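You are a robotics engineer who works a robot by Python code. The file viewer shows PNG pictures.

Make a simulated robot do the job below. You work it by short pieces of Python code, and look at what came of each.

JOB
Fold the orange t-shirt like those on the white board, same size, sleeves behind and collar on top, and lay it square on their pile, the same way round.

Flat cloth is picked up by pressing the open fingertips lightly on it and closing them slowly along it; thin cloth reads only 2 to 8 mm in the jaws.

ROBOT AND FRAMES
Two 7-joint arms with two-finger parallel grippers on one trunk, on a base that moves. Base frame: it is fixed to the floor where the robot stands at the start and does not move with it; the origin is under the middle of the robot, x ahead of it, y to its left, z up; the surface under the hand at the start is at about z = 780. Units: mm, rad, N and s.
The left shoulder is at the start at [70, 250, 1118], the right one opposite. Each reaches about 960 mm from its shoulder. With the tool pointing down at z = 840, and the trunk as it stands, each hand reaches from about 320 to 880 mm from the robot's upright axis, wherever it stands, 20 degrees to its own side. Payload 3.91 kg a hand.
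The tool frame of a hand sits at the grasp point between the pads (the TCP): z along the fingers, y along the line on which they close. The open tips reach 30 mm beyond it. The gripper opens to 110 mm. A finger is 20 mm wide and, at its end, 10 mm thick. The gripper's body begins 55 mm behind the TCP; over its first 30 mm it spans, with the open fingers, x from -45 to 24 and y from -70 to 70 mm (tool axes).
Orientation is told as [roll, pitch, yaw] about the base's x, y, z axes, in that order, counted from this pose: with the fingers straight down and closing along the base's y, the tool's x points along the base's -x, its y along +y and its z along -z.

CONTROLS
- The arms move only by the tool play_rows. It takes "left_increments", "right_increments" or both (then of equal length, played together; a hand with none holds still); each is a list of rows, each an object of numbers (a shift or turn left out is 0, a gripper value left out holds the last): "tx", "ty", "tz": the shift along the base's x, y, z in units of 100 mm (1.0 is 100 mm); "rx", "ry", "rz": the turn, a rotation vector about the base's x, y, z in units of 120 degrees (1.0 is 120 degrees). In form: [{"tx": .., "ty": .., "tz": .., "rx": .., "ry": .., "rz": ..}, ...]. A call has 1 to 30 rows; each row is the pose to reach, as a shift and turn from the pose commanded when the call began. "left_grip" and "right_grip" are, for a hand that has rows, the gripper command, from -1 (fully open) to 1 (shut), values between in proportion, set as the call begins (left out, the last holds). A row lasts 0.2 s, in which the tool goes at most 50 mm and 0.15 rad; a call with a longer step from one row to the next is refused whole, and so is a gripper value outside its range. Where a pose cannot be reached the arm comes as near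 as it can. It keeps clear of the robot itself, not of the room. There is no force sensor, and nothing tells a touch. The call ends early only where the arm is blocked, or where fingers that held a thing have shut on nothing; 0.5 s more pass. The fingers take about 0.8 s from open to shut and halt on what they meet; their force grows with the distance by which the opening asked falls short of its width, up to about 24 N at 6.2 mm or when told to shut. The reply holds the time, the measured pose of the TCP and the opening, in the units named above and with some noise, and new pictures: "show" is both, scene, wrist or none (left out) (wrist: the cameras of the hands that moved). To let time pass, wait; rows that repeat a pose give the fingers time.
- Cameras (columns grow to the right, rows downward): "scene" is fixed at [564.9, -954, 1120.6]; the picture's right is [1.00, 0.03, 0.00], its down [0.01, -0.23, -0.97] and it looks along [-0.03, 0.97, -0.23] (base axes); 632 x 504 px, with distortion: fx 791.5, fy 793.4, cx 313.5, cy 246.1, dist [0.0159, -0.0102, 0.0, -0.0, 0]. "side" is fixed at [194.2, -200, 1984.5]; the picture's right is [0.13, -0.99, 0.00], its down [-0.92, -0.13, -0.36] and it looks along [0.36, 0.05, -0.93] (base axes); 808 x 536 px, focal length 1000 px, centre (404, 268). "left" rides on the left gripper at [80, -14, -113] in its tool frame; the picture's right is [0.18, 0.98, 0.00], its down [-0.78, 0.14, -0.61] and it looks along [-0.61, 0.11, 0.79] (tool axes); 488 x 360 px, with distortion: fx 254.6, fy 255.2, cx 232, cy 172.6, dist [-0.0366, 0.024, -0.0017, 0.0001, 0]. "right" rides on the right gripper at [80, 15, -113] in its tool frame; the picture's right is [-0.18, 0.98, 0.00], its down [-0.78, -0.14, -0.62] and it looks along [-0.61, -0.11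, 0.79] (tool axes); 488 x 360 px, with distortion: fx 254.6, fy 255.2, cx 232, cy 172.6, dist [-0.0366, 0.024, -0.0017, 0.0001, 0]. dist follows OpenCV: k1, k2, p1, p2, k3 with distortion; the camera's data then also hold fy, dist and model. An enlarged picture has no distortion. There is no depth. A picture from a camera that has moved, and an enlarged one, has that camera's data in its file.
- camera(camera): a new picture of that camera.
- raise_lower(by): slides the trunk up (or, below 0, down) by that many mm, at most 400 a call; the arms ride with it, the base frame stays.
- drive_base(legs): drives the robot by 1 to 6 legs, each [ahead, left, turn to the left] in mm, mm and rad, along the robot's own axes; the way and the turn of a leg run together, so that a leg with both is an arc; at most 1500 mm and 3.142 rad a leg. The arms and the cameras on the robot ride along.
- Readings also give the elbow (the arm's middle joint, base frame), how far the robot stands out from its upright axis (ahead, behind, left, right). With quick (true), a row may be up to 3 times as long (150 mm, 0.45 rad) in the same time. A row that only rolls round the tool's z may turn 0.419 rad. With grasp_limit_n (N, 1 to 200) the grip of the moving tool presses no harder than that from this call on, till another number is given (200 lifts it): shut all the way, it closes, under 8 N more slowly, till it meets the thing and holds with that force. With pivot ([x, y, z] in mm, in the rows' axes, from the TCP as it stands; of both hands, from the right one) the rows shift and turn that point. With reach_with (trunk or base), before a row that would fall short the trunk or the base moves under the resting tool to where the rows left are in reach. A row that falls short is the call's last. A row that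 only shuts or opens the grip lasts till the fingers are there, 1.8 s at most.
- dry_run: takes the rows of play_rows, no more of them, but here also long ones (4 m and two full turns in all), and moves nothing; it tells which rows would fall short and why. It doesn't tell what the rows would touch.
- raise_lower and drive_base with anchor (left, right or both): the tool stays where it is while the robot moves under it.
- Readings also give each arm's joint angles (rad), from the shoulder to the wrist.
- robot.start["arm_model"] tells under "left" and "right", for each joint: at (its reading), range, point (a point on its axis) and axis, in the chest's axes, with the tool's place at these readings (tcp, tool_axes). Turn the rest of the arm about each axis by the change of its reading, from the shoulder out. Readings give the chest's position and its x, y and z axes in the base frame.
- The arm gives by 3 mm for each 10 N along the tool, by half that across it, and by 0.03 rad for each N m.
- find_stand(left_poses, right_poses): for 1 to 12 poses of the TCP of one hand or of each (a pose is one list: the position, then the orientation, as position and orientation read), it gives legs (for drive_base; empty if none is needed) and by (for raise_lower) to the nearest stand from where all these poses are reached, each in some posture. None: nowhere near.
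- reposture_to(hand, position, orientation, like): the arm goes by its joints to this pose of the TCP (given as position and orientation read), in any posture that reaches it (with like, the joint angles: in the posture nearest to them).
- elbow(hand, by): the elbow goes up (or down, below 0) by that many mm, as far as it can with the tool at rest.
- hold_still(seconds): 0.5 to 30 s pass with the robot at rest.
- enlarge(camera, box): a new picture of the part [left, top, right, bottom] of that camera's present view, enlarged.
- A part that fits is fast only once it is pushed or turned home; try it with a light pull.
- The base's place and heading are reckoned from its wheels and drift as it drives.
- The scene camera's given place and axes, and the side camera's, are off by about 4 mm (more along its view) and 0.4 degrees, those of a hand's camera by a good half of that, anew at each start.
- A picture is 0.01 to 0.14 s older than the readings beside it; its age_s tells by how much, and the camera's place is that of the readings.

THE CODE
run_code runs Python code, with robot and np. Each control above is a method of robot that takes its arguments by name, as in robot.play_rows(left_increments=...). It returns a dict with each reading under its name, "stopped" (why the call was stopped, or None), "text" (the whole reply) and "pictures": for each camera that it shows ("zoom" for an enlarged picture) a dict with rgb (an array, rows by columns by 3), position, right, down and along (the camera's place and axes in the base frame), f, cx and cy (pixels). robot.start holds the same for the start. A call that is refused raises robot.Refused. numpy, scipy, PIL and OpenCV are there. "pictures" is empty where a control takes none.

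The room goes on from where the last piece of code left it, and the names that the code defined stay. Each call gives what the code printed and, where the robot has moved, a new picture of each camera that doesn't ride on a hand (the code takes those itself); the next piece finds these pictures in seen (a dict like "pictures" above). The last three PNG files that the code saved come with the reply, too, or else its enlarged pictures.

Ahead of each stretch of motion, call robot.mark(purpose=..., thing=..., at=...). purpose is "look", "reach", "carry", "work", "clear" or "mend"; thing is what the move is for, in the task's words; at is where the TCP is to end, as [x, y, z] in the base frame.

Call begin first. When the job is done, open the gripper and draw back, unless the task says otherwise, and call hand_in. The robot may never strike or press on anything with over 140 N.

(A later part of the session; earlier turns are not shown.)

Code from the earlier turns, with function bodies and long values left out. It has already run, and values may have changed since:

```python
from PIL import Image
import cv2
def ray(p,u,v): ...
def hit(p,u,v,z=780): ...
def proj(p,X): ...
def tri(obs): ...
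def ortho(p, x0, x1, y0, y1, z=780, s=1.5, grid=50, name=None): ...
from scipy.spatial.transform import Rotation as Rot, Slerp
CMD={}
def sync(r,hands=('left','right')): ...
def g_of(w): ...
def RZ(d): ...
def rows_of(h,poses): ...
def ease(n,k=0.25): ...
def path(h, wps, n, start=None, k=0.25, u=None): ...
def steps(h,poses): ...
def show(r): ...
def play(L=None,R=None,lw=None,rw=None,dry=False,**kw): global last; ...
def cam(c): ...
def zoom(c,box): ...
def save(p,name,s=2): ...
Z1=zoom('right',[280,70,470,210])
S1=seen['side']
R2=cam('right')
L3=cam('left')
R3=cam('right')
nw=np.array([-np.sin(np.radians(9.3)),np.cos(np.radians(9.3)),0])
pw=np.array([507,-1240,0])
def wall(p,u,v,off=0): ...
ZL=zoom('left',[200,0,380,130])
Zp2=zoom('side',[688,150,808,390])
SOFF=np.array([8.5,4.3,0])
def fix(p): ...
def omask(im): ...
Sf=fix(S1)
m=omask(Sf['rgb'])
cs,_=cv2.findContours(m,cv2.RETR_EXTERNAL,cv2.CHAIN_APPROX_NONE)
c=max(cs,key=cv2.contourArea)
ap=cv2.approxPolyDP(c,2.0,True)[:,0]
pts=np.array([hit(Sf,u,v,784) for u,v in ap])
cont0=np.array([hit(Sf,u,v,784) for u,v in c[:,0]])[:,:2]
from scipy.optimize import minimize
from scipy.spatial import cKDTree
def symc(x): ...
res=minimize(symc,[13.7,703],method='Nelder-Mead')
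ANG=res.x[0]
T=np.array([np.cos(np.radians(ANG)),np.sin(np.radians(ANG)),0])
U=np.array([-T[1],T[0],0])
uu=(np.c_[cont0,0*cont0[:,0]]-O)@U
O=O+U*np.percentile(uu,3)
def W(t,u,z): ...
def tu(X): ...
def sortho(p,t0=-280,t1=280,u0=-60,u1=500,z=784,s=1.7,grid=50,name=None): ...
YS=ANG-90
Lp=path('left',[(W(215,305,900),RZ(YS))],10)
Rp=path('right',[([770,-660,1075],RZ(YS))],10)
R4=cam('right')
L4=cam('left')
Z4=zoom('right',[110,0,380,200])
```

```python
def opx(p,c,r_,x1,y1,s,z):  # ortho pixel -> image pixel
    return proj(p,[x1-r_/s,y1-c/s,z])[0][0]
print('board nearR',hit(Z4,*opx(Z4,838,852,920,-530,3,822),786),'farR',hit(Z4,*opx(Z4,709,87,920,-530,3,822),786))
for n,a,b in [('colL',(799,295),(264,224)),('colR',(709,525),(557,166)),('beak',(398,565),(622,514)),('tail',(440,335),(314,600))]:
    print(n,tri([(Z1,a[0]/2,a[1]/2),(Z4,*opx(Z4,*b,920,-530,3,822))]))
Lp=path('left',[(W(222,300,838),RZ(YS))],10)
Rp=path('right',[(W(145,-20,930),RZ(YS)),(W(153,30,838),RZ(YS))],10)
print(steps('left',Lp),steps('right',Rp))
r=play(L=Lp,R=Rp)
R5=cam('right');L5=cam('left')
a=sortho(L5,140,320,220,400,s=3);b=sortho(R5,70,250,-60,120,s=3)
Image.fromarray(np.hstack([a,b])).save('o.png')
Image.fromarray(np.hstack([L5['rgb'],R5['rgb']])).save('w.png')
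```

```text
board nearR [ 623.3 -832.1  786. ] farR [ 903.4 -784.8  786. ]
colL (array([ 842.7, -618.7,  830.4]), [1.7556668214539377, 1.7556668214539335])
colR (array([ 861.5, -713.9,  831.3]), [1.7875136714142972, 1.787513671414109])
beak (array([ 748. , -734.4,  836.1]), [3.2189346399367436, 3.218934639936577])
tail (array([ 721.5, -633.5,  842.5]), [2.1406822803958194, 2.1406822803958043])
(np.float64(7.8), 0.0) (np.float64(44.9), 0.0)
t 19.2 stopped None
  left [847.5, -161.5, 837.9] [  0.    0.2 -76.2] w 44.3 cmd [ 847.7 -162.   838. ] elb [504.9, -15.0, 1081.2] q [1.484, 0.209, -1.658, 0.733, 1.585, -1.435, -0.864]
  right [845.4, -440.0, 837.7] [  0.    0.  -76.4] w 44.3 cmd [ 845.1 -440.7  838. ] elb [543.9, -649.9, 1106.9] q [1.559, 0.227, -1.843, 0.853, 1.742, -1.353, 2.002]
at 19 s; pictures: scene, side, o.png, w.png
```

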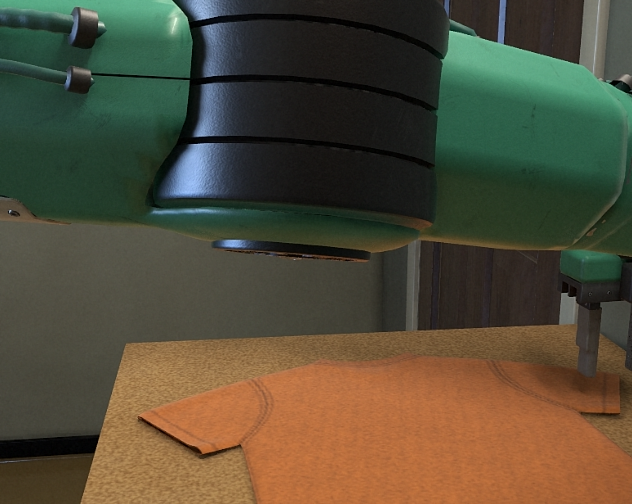

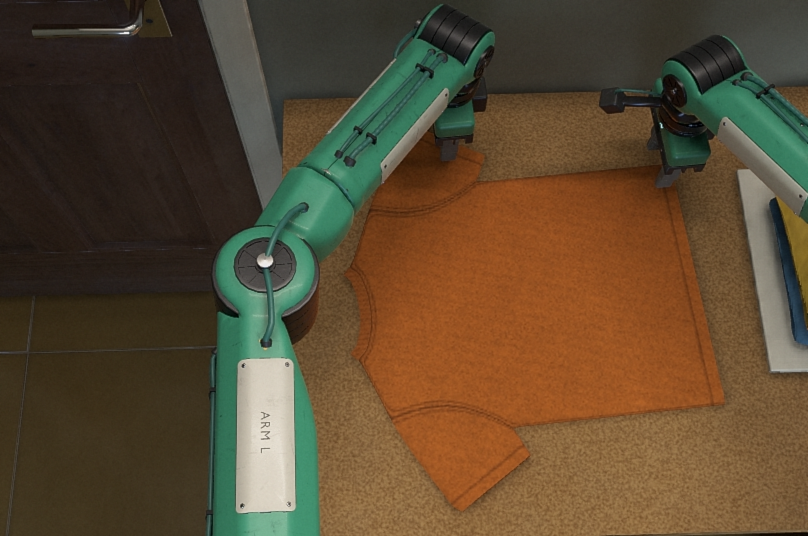

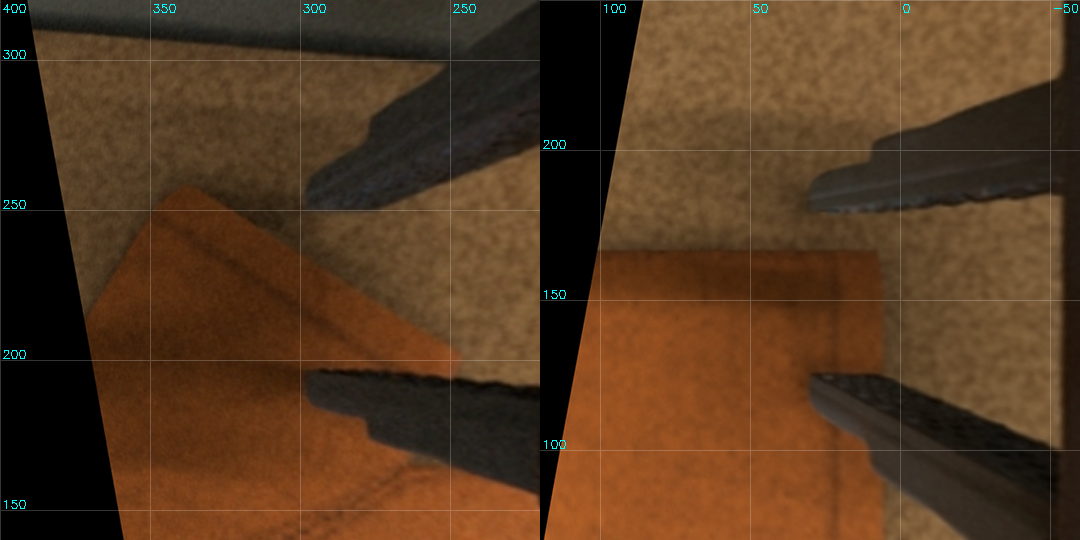

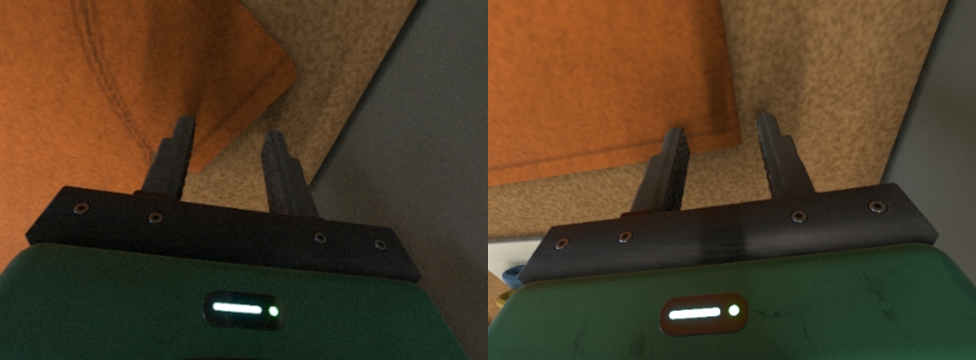

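```python
def mv(pl=None,pr=None,n=3,Rl=None,Rr=None,k=0.25,**kw):
    L=path('left',[(pl,Rl or CMD['left'][1])],n,k=k) if pl is not None else None
    R=path('right',[(pr,Rr or CMD['right'][1])],n,k=k) if pr is not None else None
    return play(L=L,R=R,**kw)
r=mv(W(222,300,812),W(153,33,812),n=4)
R6=cam('right');L6=cam('left')
a=zoom('left',[150,80,330,200]);b=zoom('right',[150,80,330,200])
Image.fromarray(np.hstack([a['rgb'],b['rgb']])).save('w.png')
save(zoom('scene',[530,340,632,430]),'z.png',1)
```

```text
t 20.5 stopped None
  left [847.2, -161.7, 815.0] [  0.    0.1 -76.2] w 44.0 cmd [ 847.7 -162.   812. ] elb [505.0, -21.8, 1066.8] q [1.449, 0.194, -1.655, 0.698, 1.571, -1.408, -0.88]
  right [844.4, -438.3, 816.5] [ -0.2   0.  -76.4] w 44.3 cmd [ 844.4 -437.8  812. ] elb [544.0, -641.9, 1098.0] q [1.536, 0.208, -1.876, 0.82, 1.761, -1.321, 1.988]
at 20 s; pictures: scene, side, w.png, z.png
```

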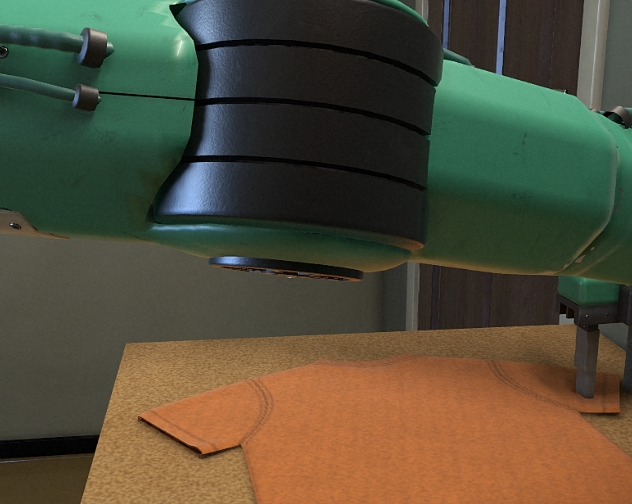

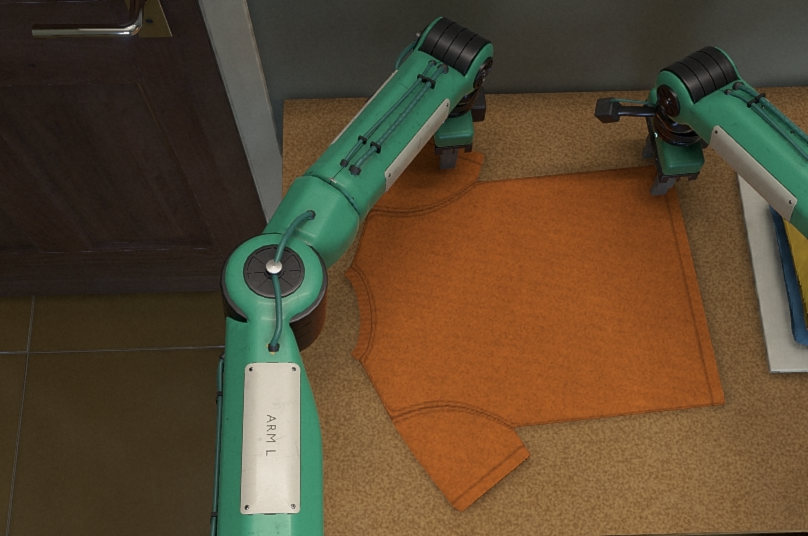

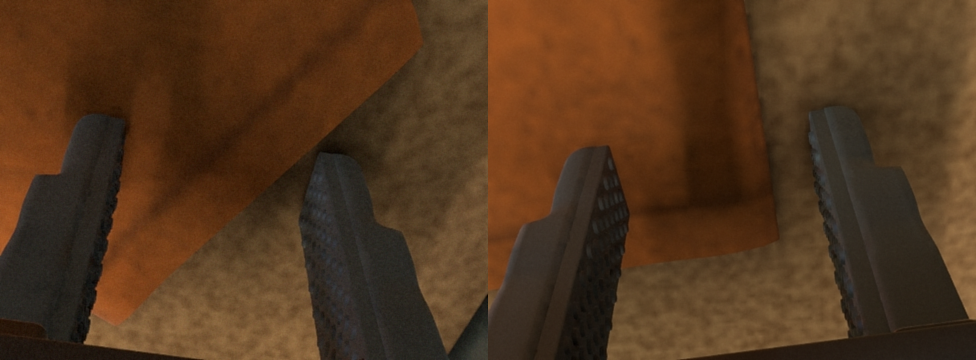

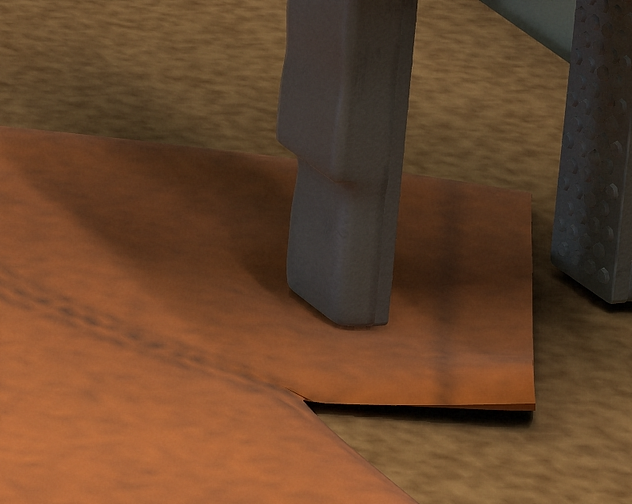

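```python
robot.mark(purpose='reach',thing='orange t-shirt, pinch far sleeve and hem corner',at=W(134,33,814).tolist())
for w in (35,26):
    d=(44-w)/2
    r=mv(W(222-d,300,813),W(153-d,33,814.5),n=1,lw=w,rw=w)
def wz(name='w.png',box=(150,80,330,200)):
    a=zoom('left',box);b=zoom('right',box)
    Image.fromarray(np.hstack([a['rgb'],b['rgb']])).save(name);return a,b
wz();save(zoom('scene',[530,340,632,430]),'z.png',1)
```

```text
t 21.2 stopped None
  left [843.8, -163.1, 815.3] [  0.    0.1 -76.2] w 33.5 cmd [ 843.3 -163.1  813. ] elb [504.2, -15.8, 1068.0] q [1.45, 0.209, -1.653, 0.737, 1.567, -1.408, -0.857]
  right [840.2, -438.2, 816.8] [  0.2  -0.1 -76.4] w 35.0 cmd [ 840.  -438.9  814.5] elb [542.8, -650.0, 1101.0] q [1.545, 0.227, -1.878, 0.871, 1.751, -1.309, 2.018]
t 22.0 stopped None
  left [839.5, -163.6, 815.1] [ -0.1   0.  -76.1] w 26.0 cmd [ 839.  -164.2  813. ] elb [503.0, -9.9, 1067.9] q [1.45, 0.223, -1.653, 0.766, 1.566, -1.408, -0.84]
  right [835.5, -439.3, 817.0] [  0.2  -0.1 -76.4] w 24.5 cmd [ 835.6 -439.9  814.5] elb [542.8, -655.0, 1102.1] q [1.546, 0.241, -1.878, 0.899, 1.745, -1.306, 2.033]
at 22 s; pictures: scene, side, w.png, z.png
```

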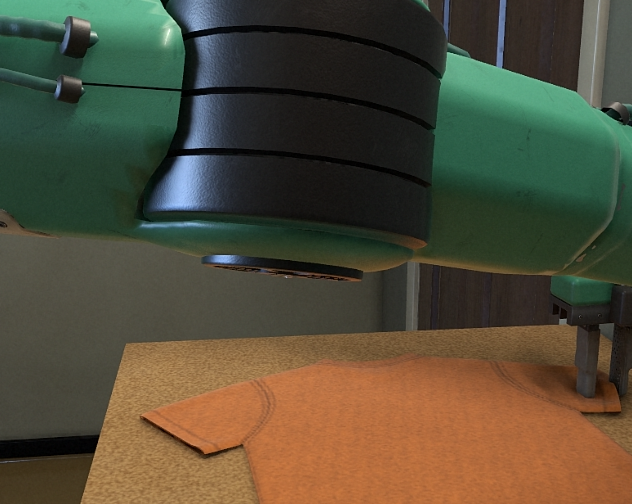

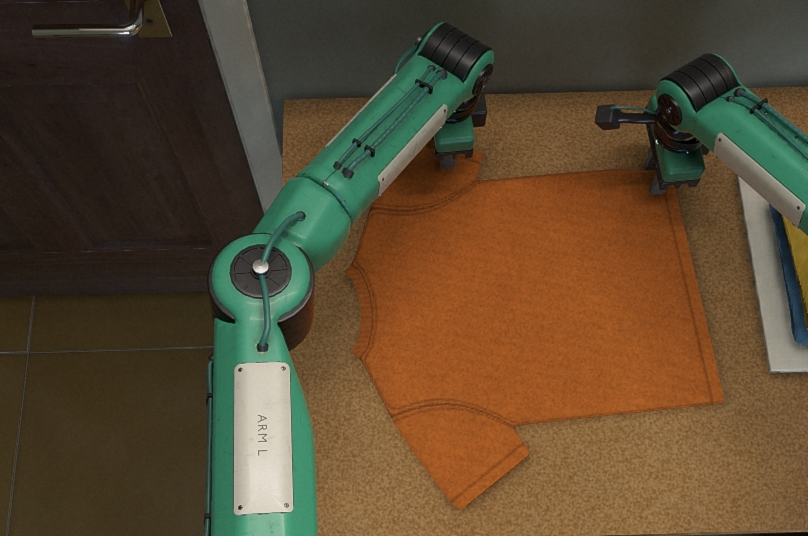

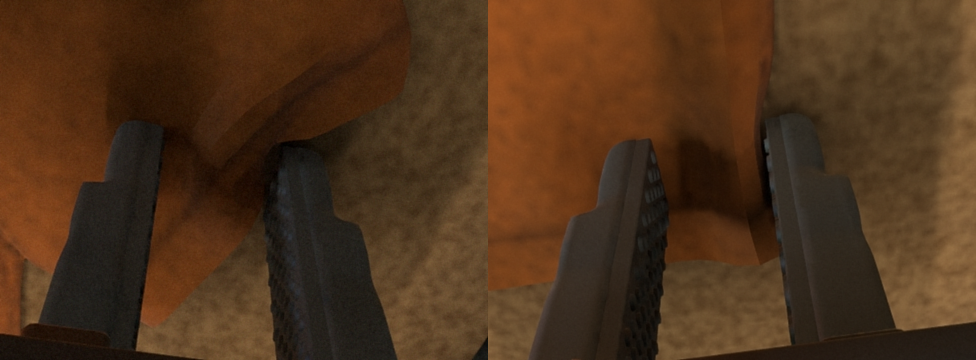

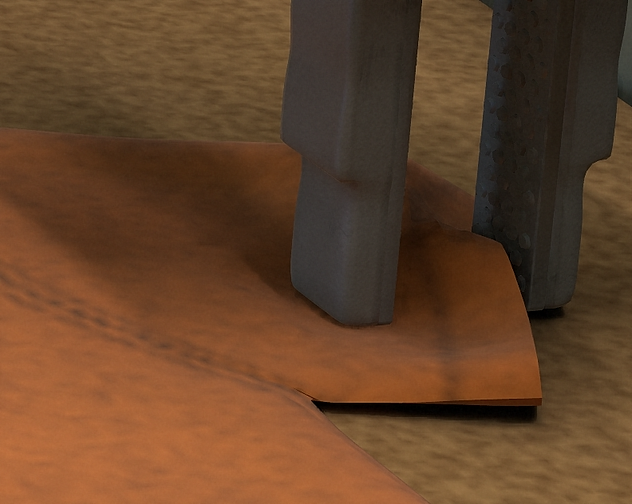

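```python
r=mv(W(222-14,300,813),W(153-14,33,814.5),n=1,lw=16,rw=16)
r=mv(W(222-19,300,813.5),W(153-19,33,815),n=2,lw=0,rw=0)
wz();save(zoom('scene',[530,340,632,430]),'z.png',1)
```

```text
t 22.8 stopped None
  left [834.0, -165.3, 815.3] [ -0.1   0.  -76.1] w 14.3 cmd [ 834.1 -165.4  813. ] elb [501.2, -3.9, 1068.0] q [1.45, 0.239, -1.653, 0.805, 1.562, -1.408, -0.817]
  right [830.9, -440.7, 816.7] [  0.3  -0.1 -76.5] w 14.3 cmd [ 830.8 -441.1  814.5] elb [542.0, -661.0, 1103.1] q [1.55, 0.257, -1.88, 0.932, 1.74, -1.302, 2.053]
t 23.7 stopped None
  left [829.7, -166.2, 815.3] [  0.   -0.1 -76.1] w 3.4 cmd [ 829.3 -166.6  813.5] elb [500.0, 2.0, 1068.9] q [1.45, 0.255, -1.651, 0.841, 1.557, -1.405, -0.796]
  right [826.1, -441.3, 816.6] [  0.3  -0.1 -76.1] w 4.3 cmd [ 825.9 -442.3  815. ] elb [541.0, -667.0, 1105.1] q [1.555, 0.271, -1.88, 0.965, 1.733, -1.297, 2.063]
at 24 s; pictures: scene, side, w.png, z.png
```

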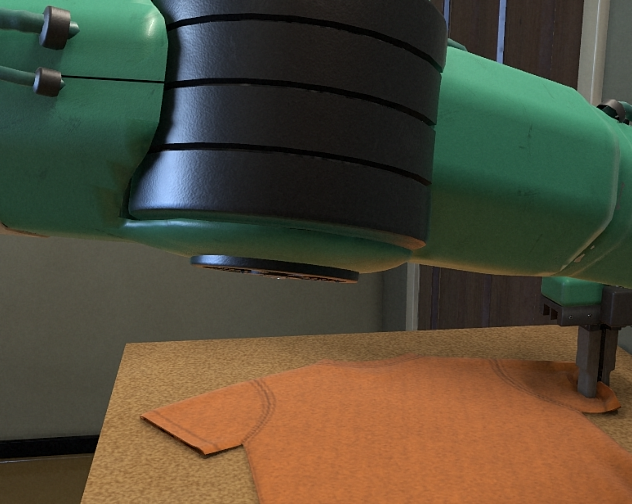

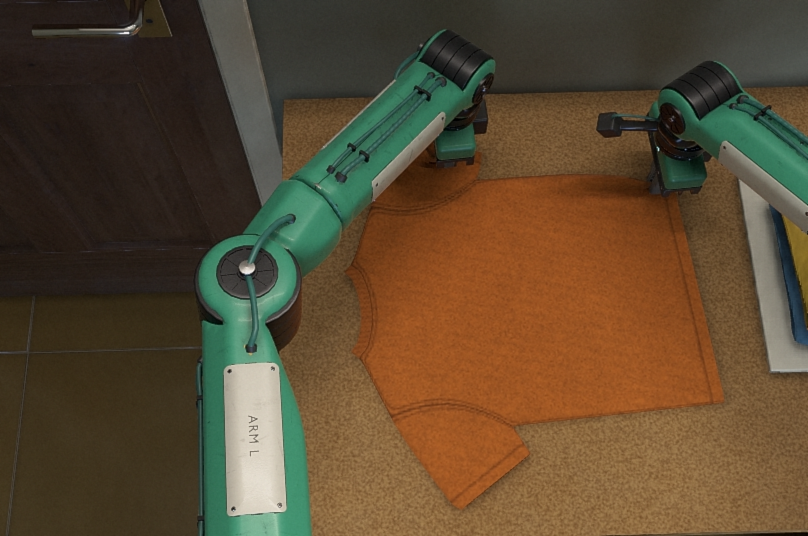

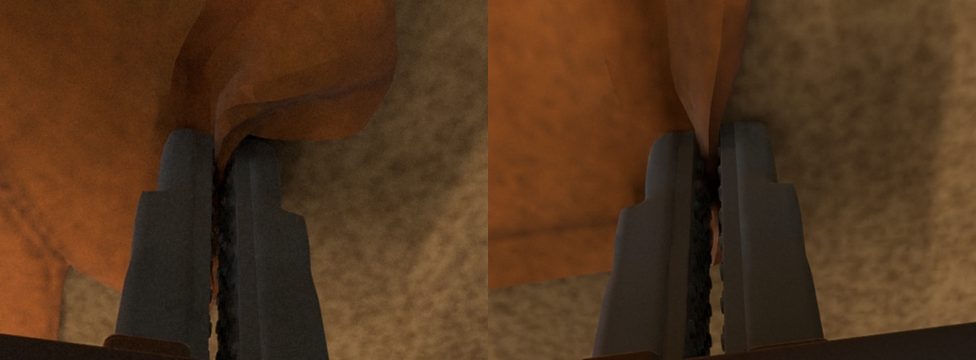

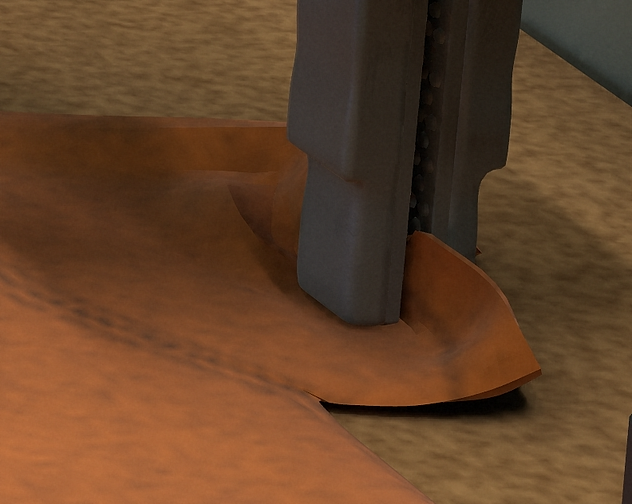

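```python
def tilt(deg,yaw=None,axis=None):
    return Rot.from_rotvec((-U if axis is None else axis)*np.radians(deg))*RZ(YS if yaw is None else yaw)
def tcp_from_tip(p,R): return np.array(p)-R.apply([0,0,-30])
def tip(h): return CMD[h][0]+CMD[h][1].apply([0,0,-30])
def arc(t0,t1,u0,u1,z0,z1,hh,th1,ph,yaw=None):
    out=[]
    for a in ph:
        c=(1-np.cos(np.pi*a))/2; f=0.75*c+0.25*a
        R=tilt(th1*a,yaw)
        out.append((tcp_from_tip(W(t0+(t1-t0)*f,u0+(u1-u0)*f,z0+(z1-z0)*a+hh*np.sin(np.pi*a)),R),R))
    return out
ph=0.68*ease(11)
AL=dict(t0=203,t1=-12,u0=300,u1=300,z0=785,z1=799,hh=80,th1=35)
AR=dict(t0=134,t1=57,u0=33,u1=33,z0=786,z1=800,hh=30,th1=35)
Lp=arc(**AL,ph=ph);Rp=arc(**AR,ph=ph)
print(steps('left',Lp),steps('right',Rp))
robot.mark(purpose='work',thing='orange t-shirt, fold the far side and sleeve onto the back',at=arc(**AL,ph=[1])[0][0].tolist())
r=play(L=Lp,R=Rp)
Image.fromarray(np.hstack([cam('left')['rgb'],cam('right')['rgb']])).save('w.png')
sortho(fix(cam('side')),name='o.png')
save(zoom('scene',[300,290,632,504]),'z.png',1.5)
```

```text
(np.float64(24.9), 0.047) (np.float64(9.9), 0.047)
t 26.4 stopped None
  left [660.6, -207.6, 889.3] [ 23.8   0.1 -76.1] w 3.1 cmd [ 661.7 -207.7  889.5] elb [452.9, 114.0, 1131.9] q [1.627, 0.562, -1.775, 1.89, 1.134, -1.381, 0.016]
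  right [758.0, -458.5, 848.3] [ 23.8   0.  -76.4] w 3.7 cmd [ 758.4 -458.9  848.3] elb [504.0, -779.0, 1150.1] q [1.689, 0.562, -1.979, 1.641, 1.267, -0.976, 2.615]
at 27 s; pictures: scene, side, w.png, o.png, z.png
```

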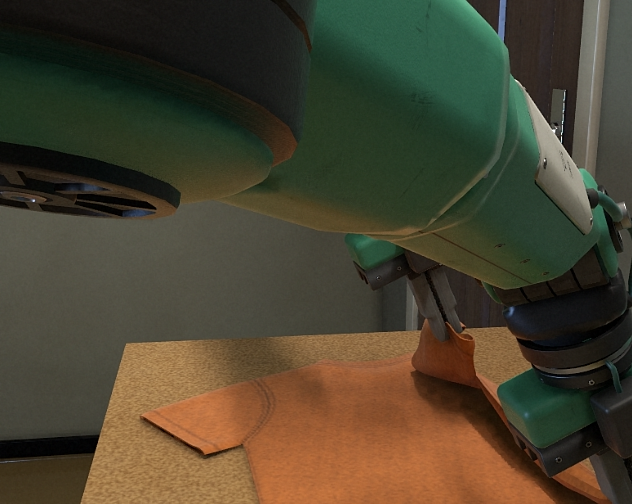

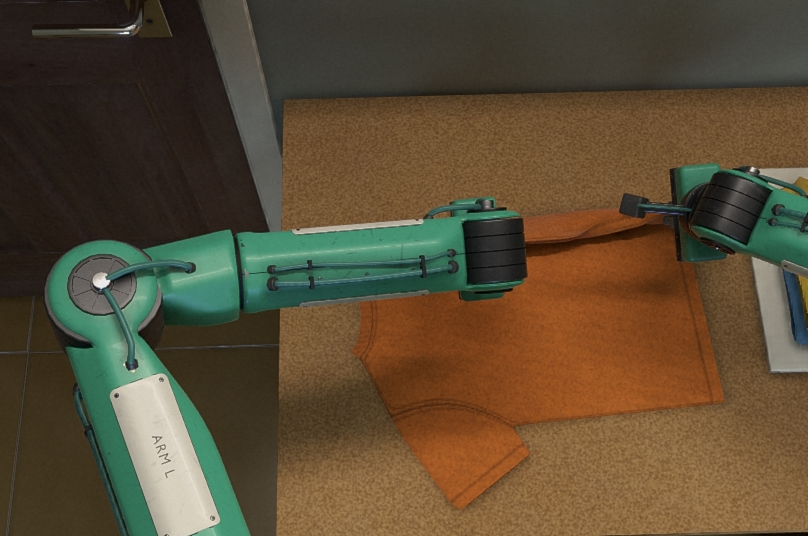

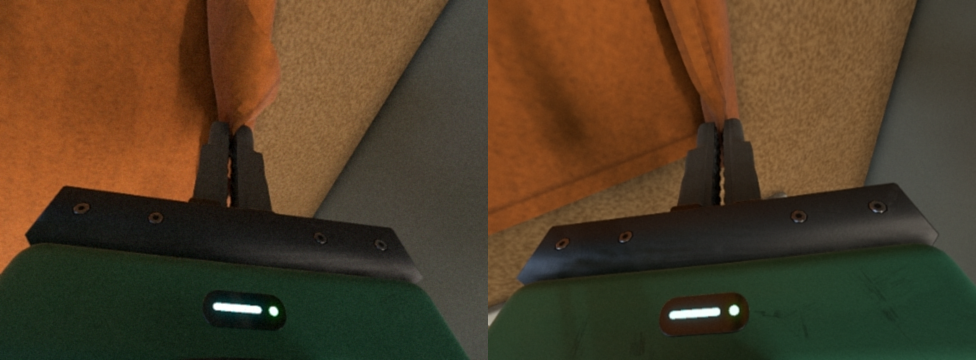

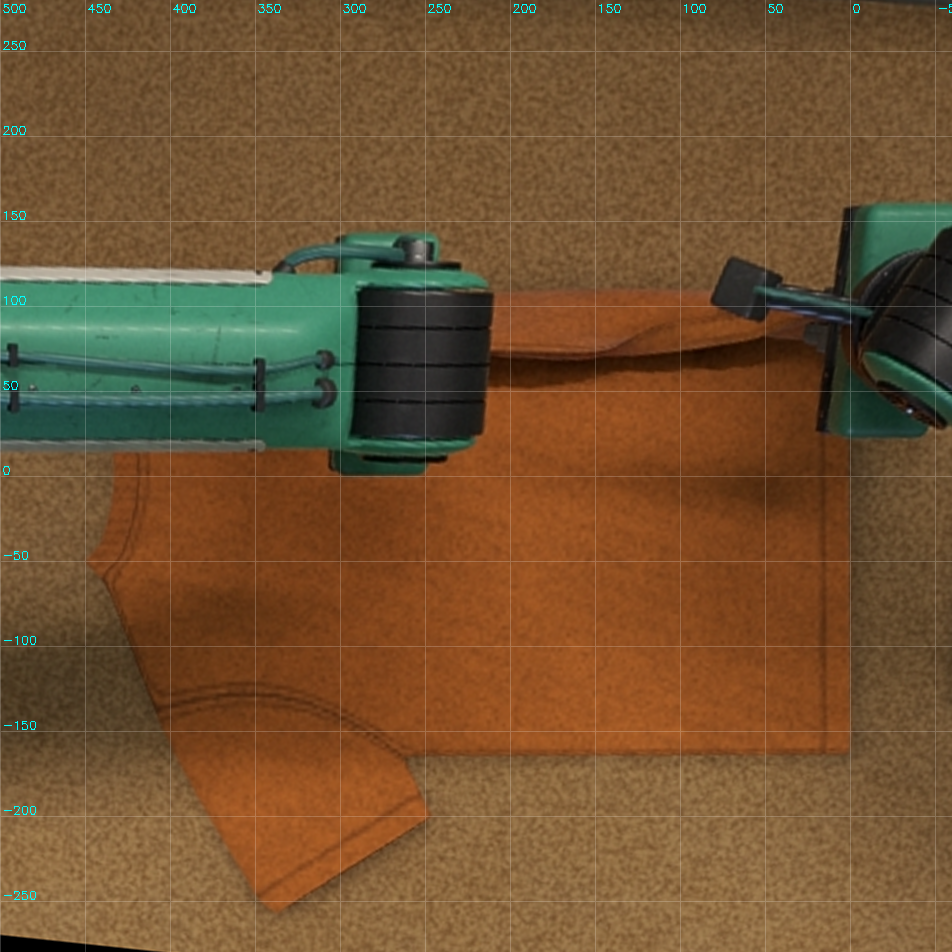

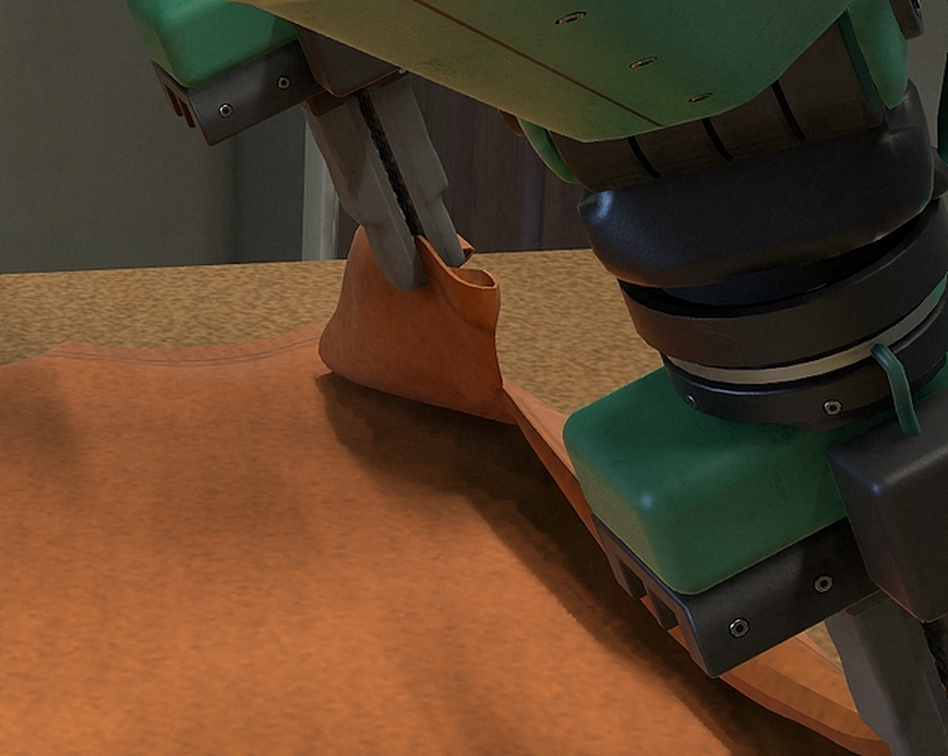

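```python
ph=0.68+0.32*ease(7)
Lp=arc(**AL,ph=ph);Rp=arc(**AR,ph=ph)
play(L=Lp,R=Rp,dry=True)
r=play(L=Lp,R=Rp)
L7=cam('left');R7=cam('right')
Image.fromarray(np.hstack([L7['rgb'],R7['rgb']])).save('w.png')
sortho(fix(cam('side')),z=790,name='o.png')
save(zoom('scene',[300,290,632,504]),'z.png',1.5)
```

```text
{'left': (np.float64(16.9), 0.035), 'right': (np.float64(6.5), 0.035)}
every row is in reach
t 29.3 stopped None
  left [603.7, -221.7, 823.2] [ 35.1   0.1 -76.1] w 3.1 cmd [ 603.7 -221.9  823.6] elb [459.0, 103.1, 1092.9] q [1.517, 0.529, -1.909, 2.073, 0.738, -1.442, 0.332]
  right [734.3, -464.9, 824.8] [ 34.8   0.1 -76.2] w 3.7 cmd [ 734.4 -464.8  824.6] elb [487.1, -811.0, 1110.0] q [1.564, 0.656, -1.92, 1.803, 0.857, -0.956, 2.848]
at 29 s; pictures: scene, side, w.png, o.png, z.png
```

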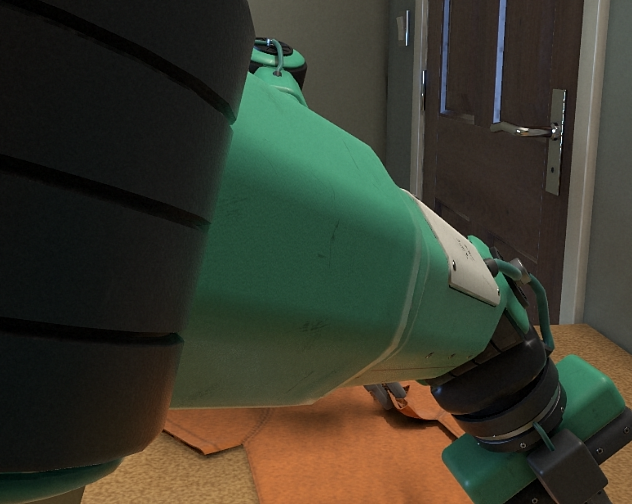

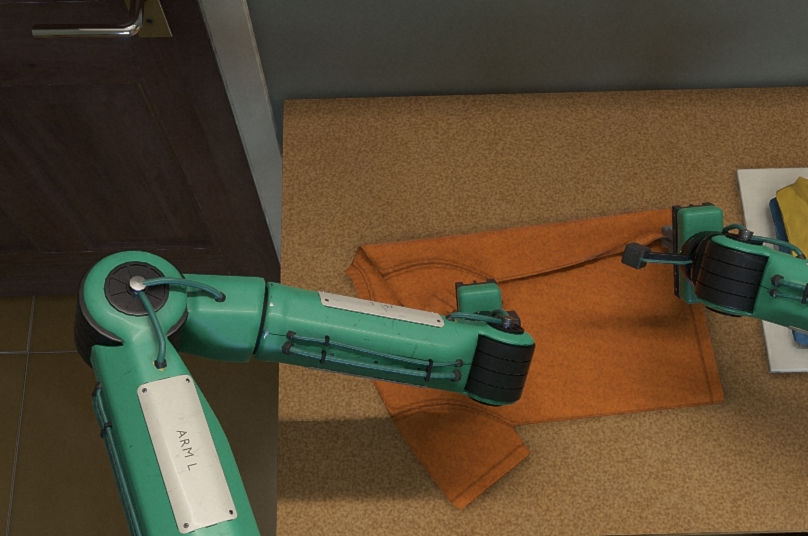

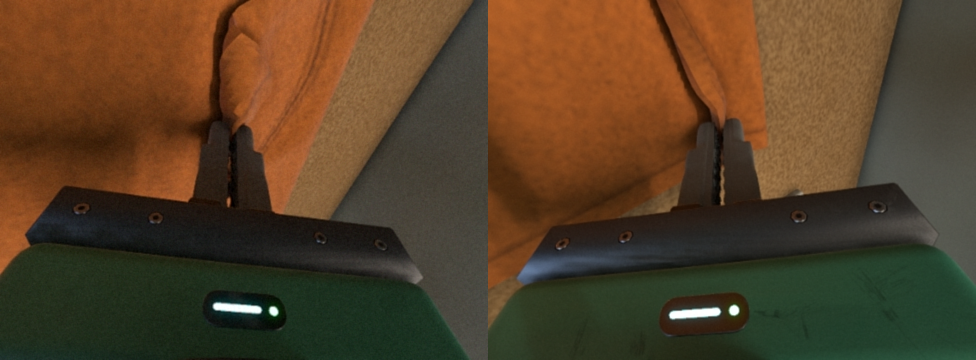

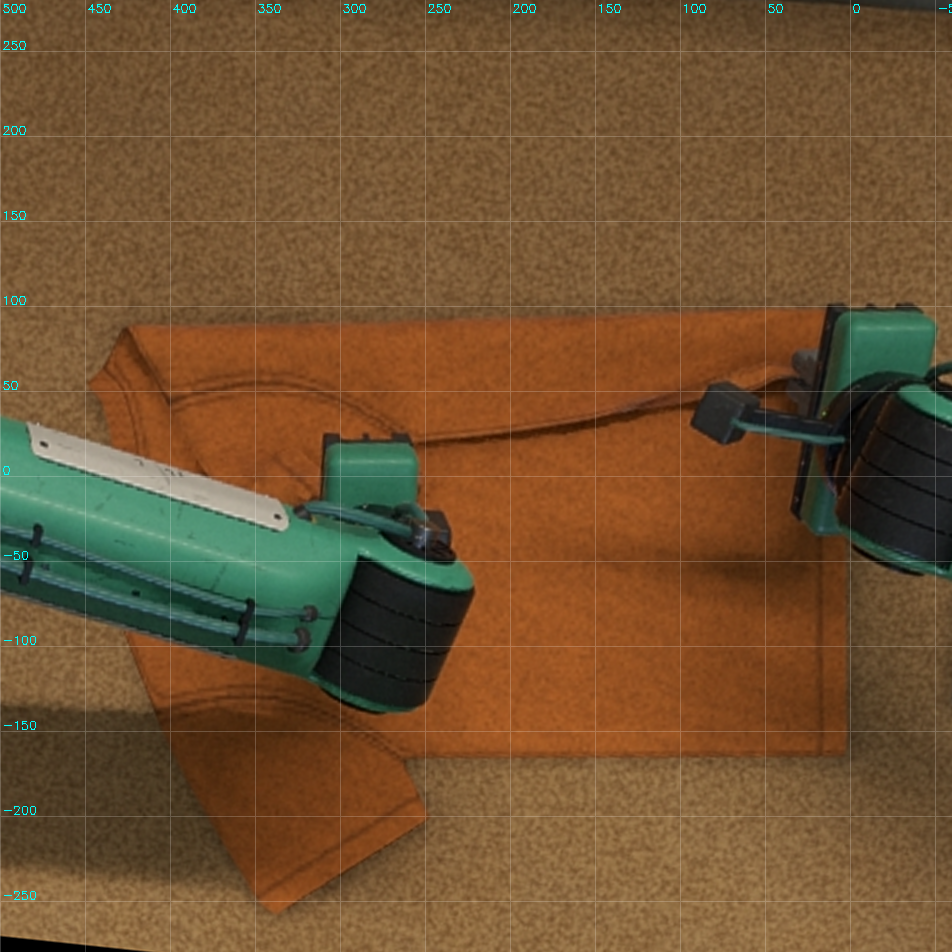

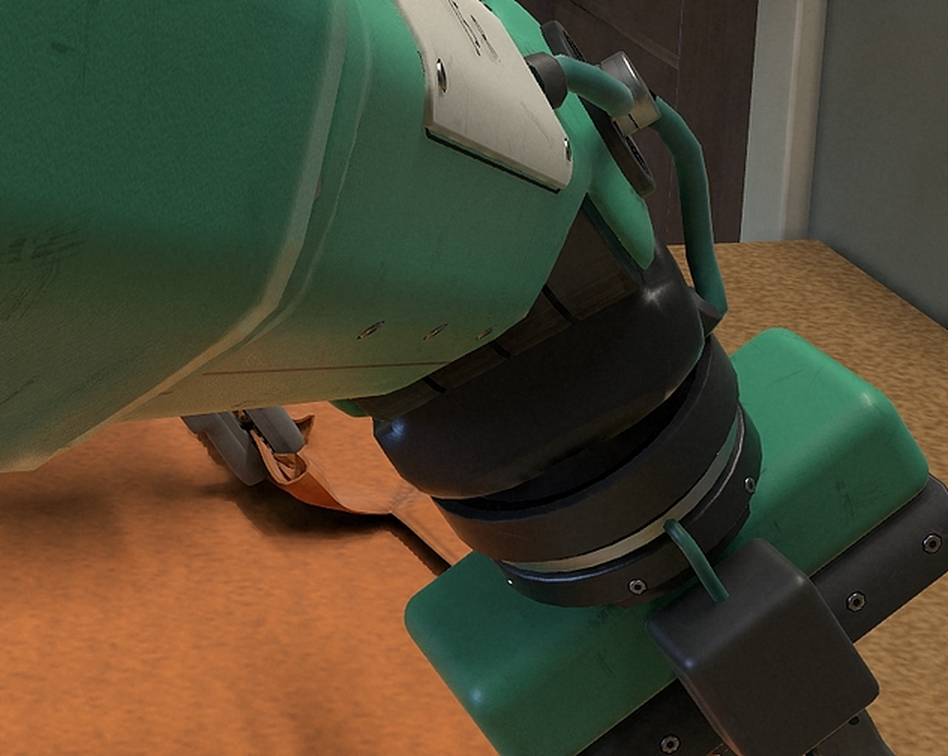

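```python
r=mv(None,CMD['right'][0]-T*14,n=3)
robot.mark(purpose='clear',thing='orange t-shirt, far flap',at=(CMD['left'][0]-T*55+[0,0,45]).tolist())
def rel(h,offs,n,R=None):
    p0,R0=CMD[h]
    wps=[(p0+o,R0) for o in offs]
    if R is not None: wps[-1]=(wps[-1][0],R)
    return path(h,wps,n)
Z=np.array([0,0,1.])
r=mv(CMD['left'][0]+Z*2,CMD['right'][0]+Z*2,n=1,lw=26,rw=26)
Image.fromarray(np.hstack([cam('left')['rgb'],cam('right')['rgb']])).save('w0.png')
Lp=rel('left',[-T*35+Z*8,-T*60+Z*55],6,tilt(20));Rp=rel('right',[-T*35+Z*8,-T*60+Z*55],6,tilt(20))
play(L=Lp,R=Rp,dry=True)
r=play(L=Lp,R=Rp,lw=44,rw=44)
L8=cam('left');R8=cam('right')
Image.fromarray(np.hstack([L8['rgb'],R8['rgb']])).save('w.png')
sortho(fix(cam('side')),z=787,name='o.png')
```

```text
t 30.5 stopped None
  left [603.6, -221.9, 823.3] [ 35.1   0.1 -76.1] w 3.1 cmd [ 603.7 -221.9  823.6] elb [459.0, 103.1, 1092.9] q [1.518, 0.527, -1.909, 2.073, 0.74, -1.443, 0.33]
  right [720.4, -468.5, 825.2] [ 34.8   0.1 -76.1] w 3.7 cmd [ 720.8 -468.1  824.6] elb [477.1, -825.1, 1086.9] q [1.489, 0.698, -1.824, 1.85, 0.82, -1.023, 2.819]
t 31.2 stopped None
  left [603.7, -222.0, 825.5] [ 35.    0.1 -76.1] w 26.0 cmd [ 603.7 -221.9  825.6] elb [459.2, 103.0, 1093.9] q [1.522, 0.529, -1.906, 2.075, 0.745, -1.447, 0.328]
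  right [720.6, -467.8, 826.4] [ 35.    0.  -76.1] w 25.7 cmd [ 720.8 -468.1  826.6] elb [477.1, -825.1, 1086.9] q [1.489, 0.698, -1.82, 1.854, 0.817, -1.026, 2.82]
{'left': (np.float64(22.4), 0.076), 'right': (np.float64(22.4), 0.076)}
every row is in reach
t 33.4 stopped None
  left [545.0, -236.7, 880.6] [ 20.2   0.2 -76.4] w 44.0 cmd [ 545.5 -236.2  880.6] elb [454.0, 113.0, 1119.9] q [1.587, 0.557, -1.759, 2.173, 1.131, -1.506, 0.269]
  right [662.5, -482.8, 881.1] [ 20.3   0.2 -76. ] w 43.7 cmd [ 662.5 -482.4  881.6] elb [464.0, -843.9, 1094.8] q [1.496, 0.759, -1.632, 1.957, 1.166, -1.304, 2.644]
at 33 s; pictures: scene, side, w0.png, w.png, o.png
```

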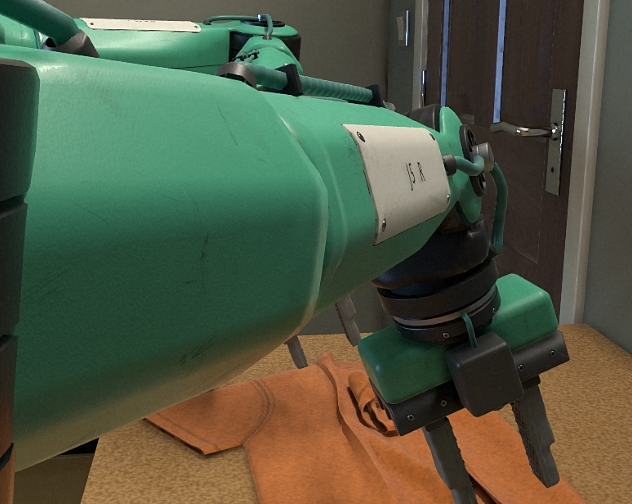

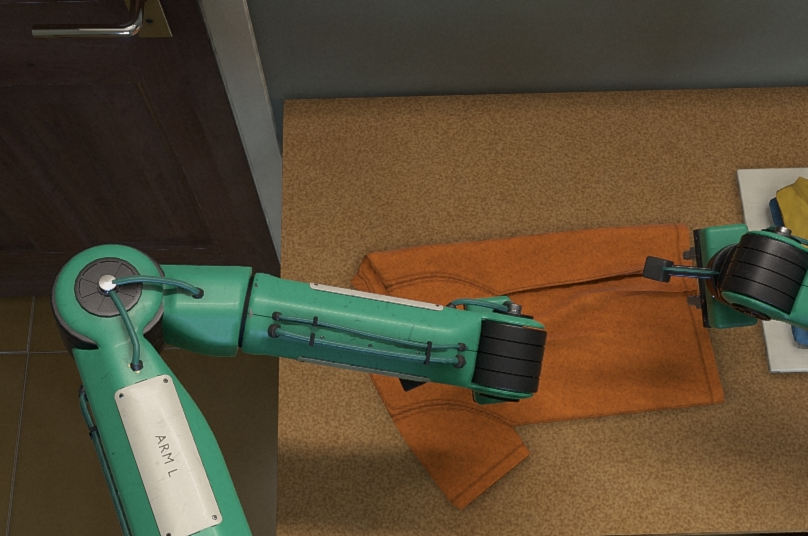

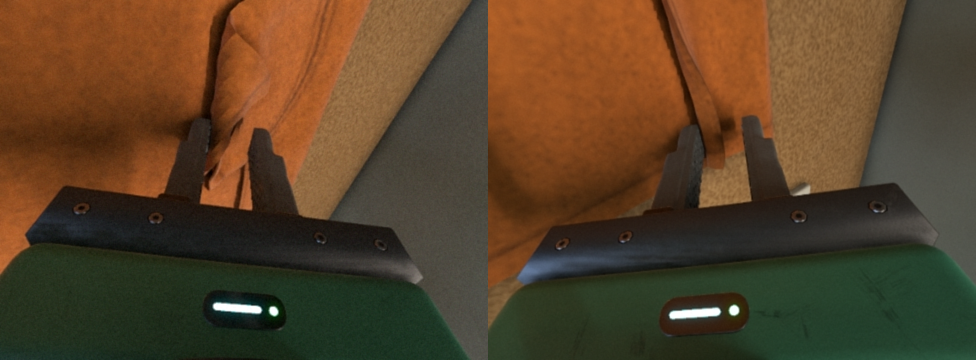

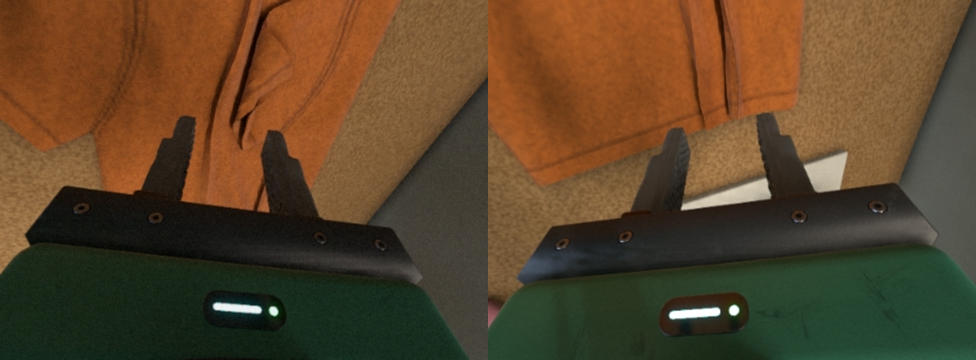

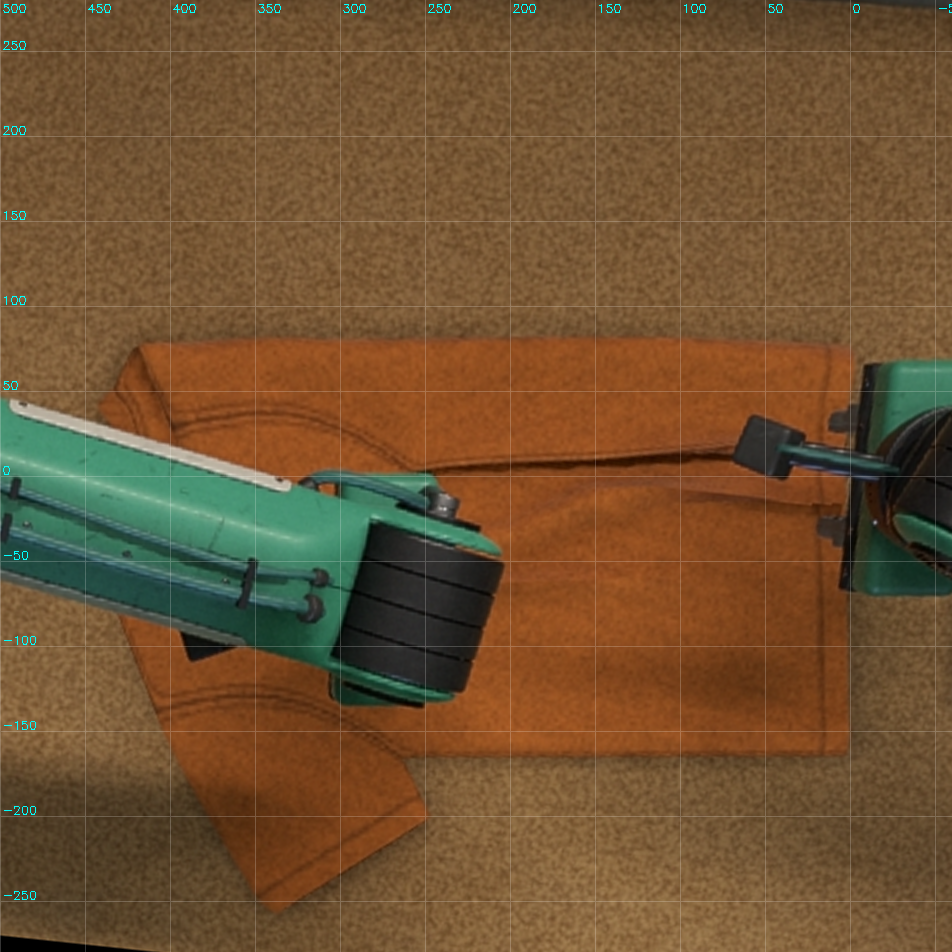

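```python
a=zoom('left',[170,0,370,200]);b=zoom('right',[130,0,330,150]);save(a,'a.png');save(b,'b.png')
save(zoom('scene',[260,330,460,490]),'z.png',1.5)
ZL8=a
```

```text
at 33 s; pictures: a.png, b.png, z.png
```

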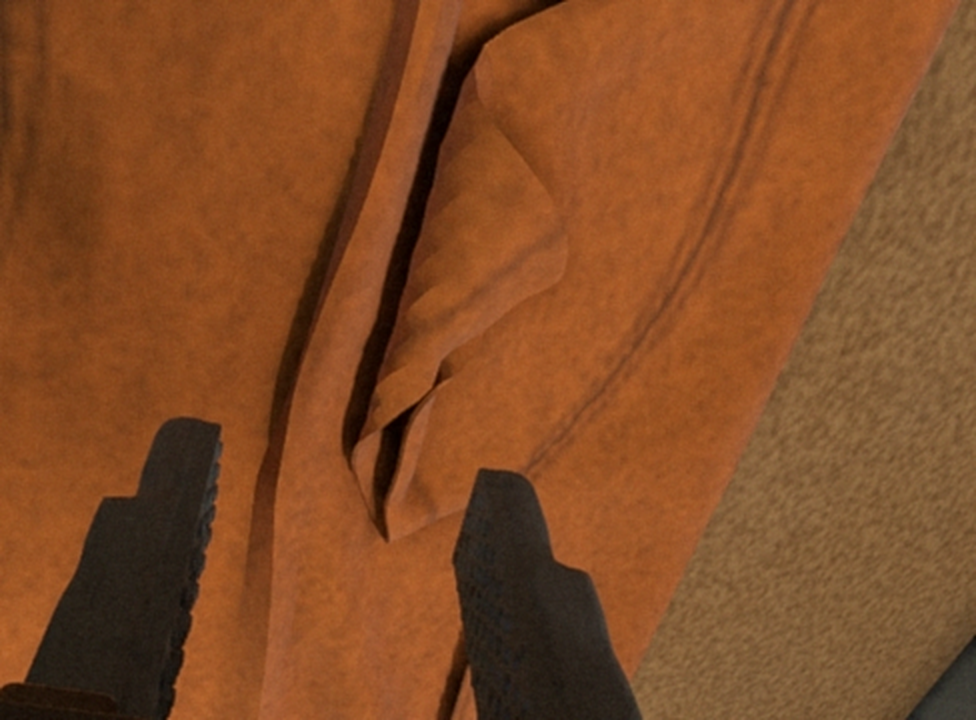

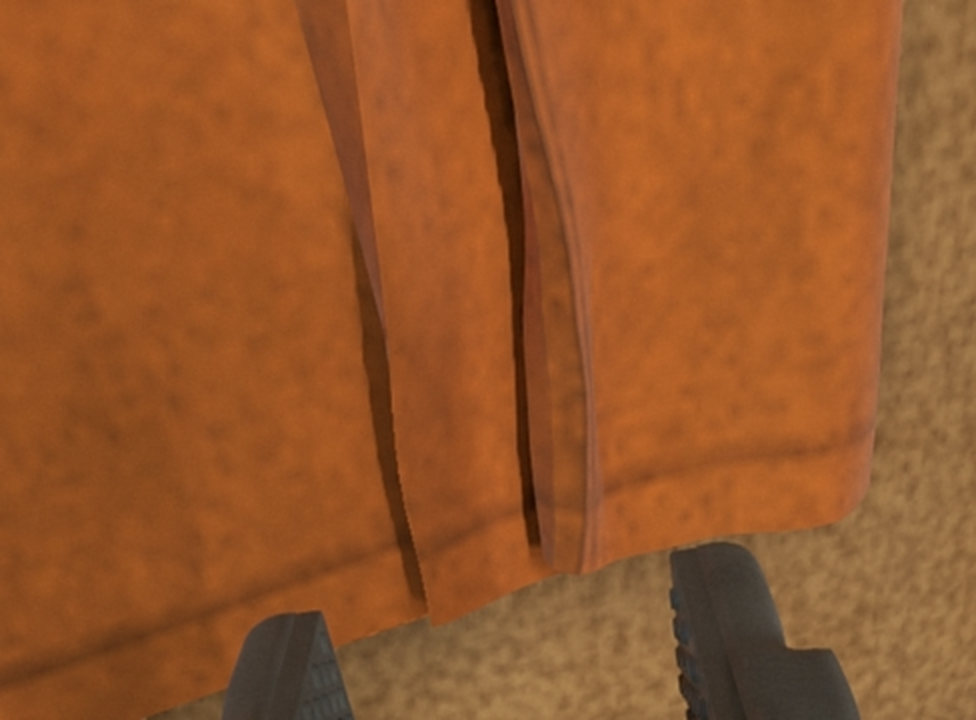

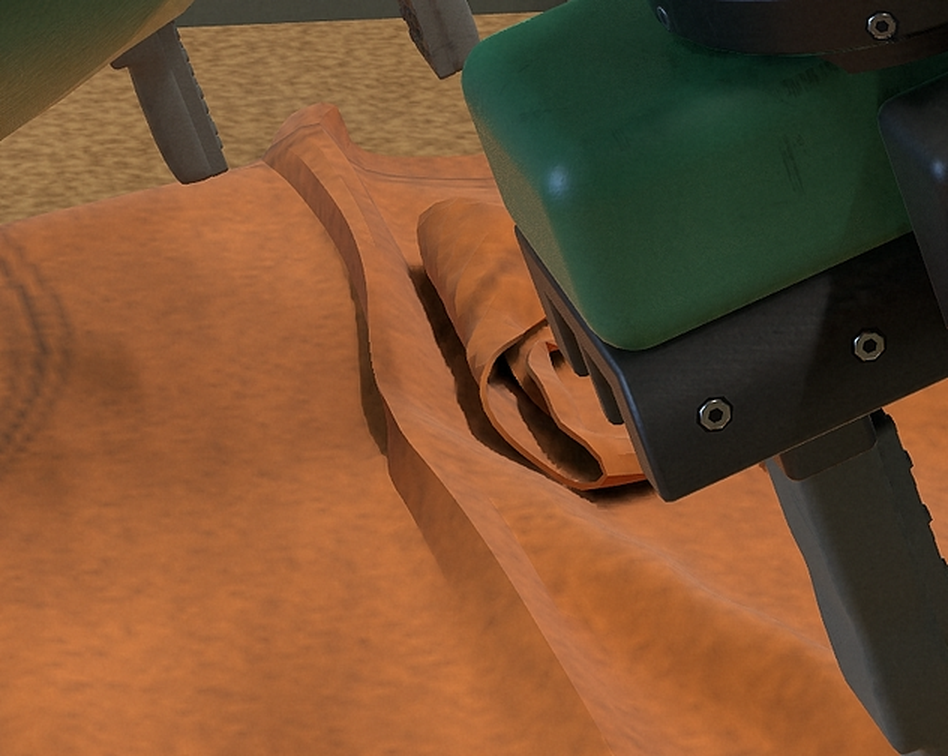

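```python
a=sortho(L8,-130,110,200,400,z=797,s=4,grid=20)
b=sortho(R8,-130,110,-20,110,z=792,s=4,grid=20)
Image.fromarray(np.hstack([a,b])).save('o.png')
Zsc=zoom('scene',[260,330,460,490])
# sleeve bottom tip and pleat crest in two views
print('sleeve bottom tip',tu(tri([(ZL8,388/2,538/2),(Zsc,590/1.5,487/1.5)])[0]),tri([(ZL8,388/2,538/2),(Zsc,590/1.5,487/1.5)])[1])
print('hem bend',tu(tri([(ZL8,357/2,445/2),(Zsc,483/1.5,380/1.5)])[0]),tri([(ZL8,357/2,445/2),(Zsc,483/1.5,380/1.5)])[1])
print('top bend',tu(tri([(ZL8,484/2,48/2),(Zsc,425/1.5,212/1.5)])[0]),tri([(ZL8,484/2,48/2),(Zsc,425/1.5,212/1.5)])[1])
```

```text
sleeve bottom tip [-33.7 243.4 787.7] [0.9477376064153572, 0.9477376064155836]
hem bend [-49.1 276.5 795. ] [2.295530828867468, 2.295530828867647]
top bend [-38.4 364.3 794.9] [2.6351307985802634, 2.6351307985801444]
at 33 s; pictures: o.png
```

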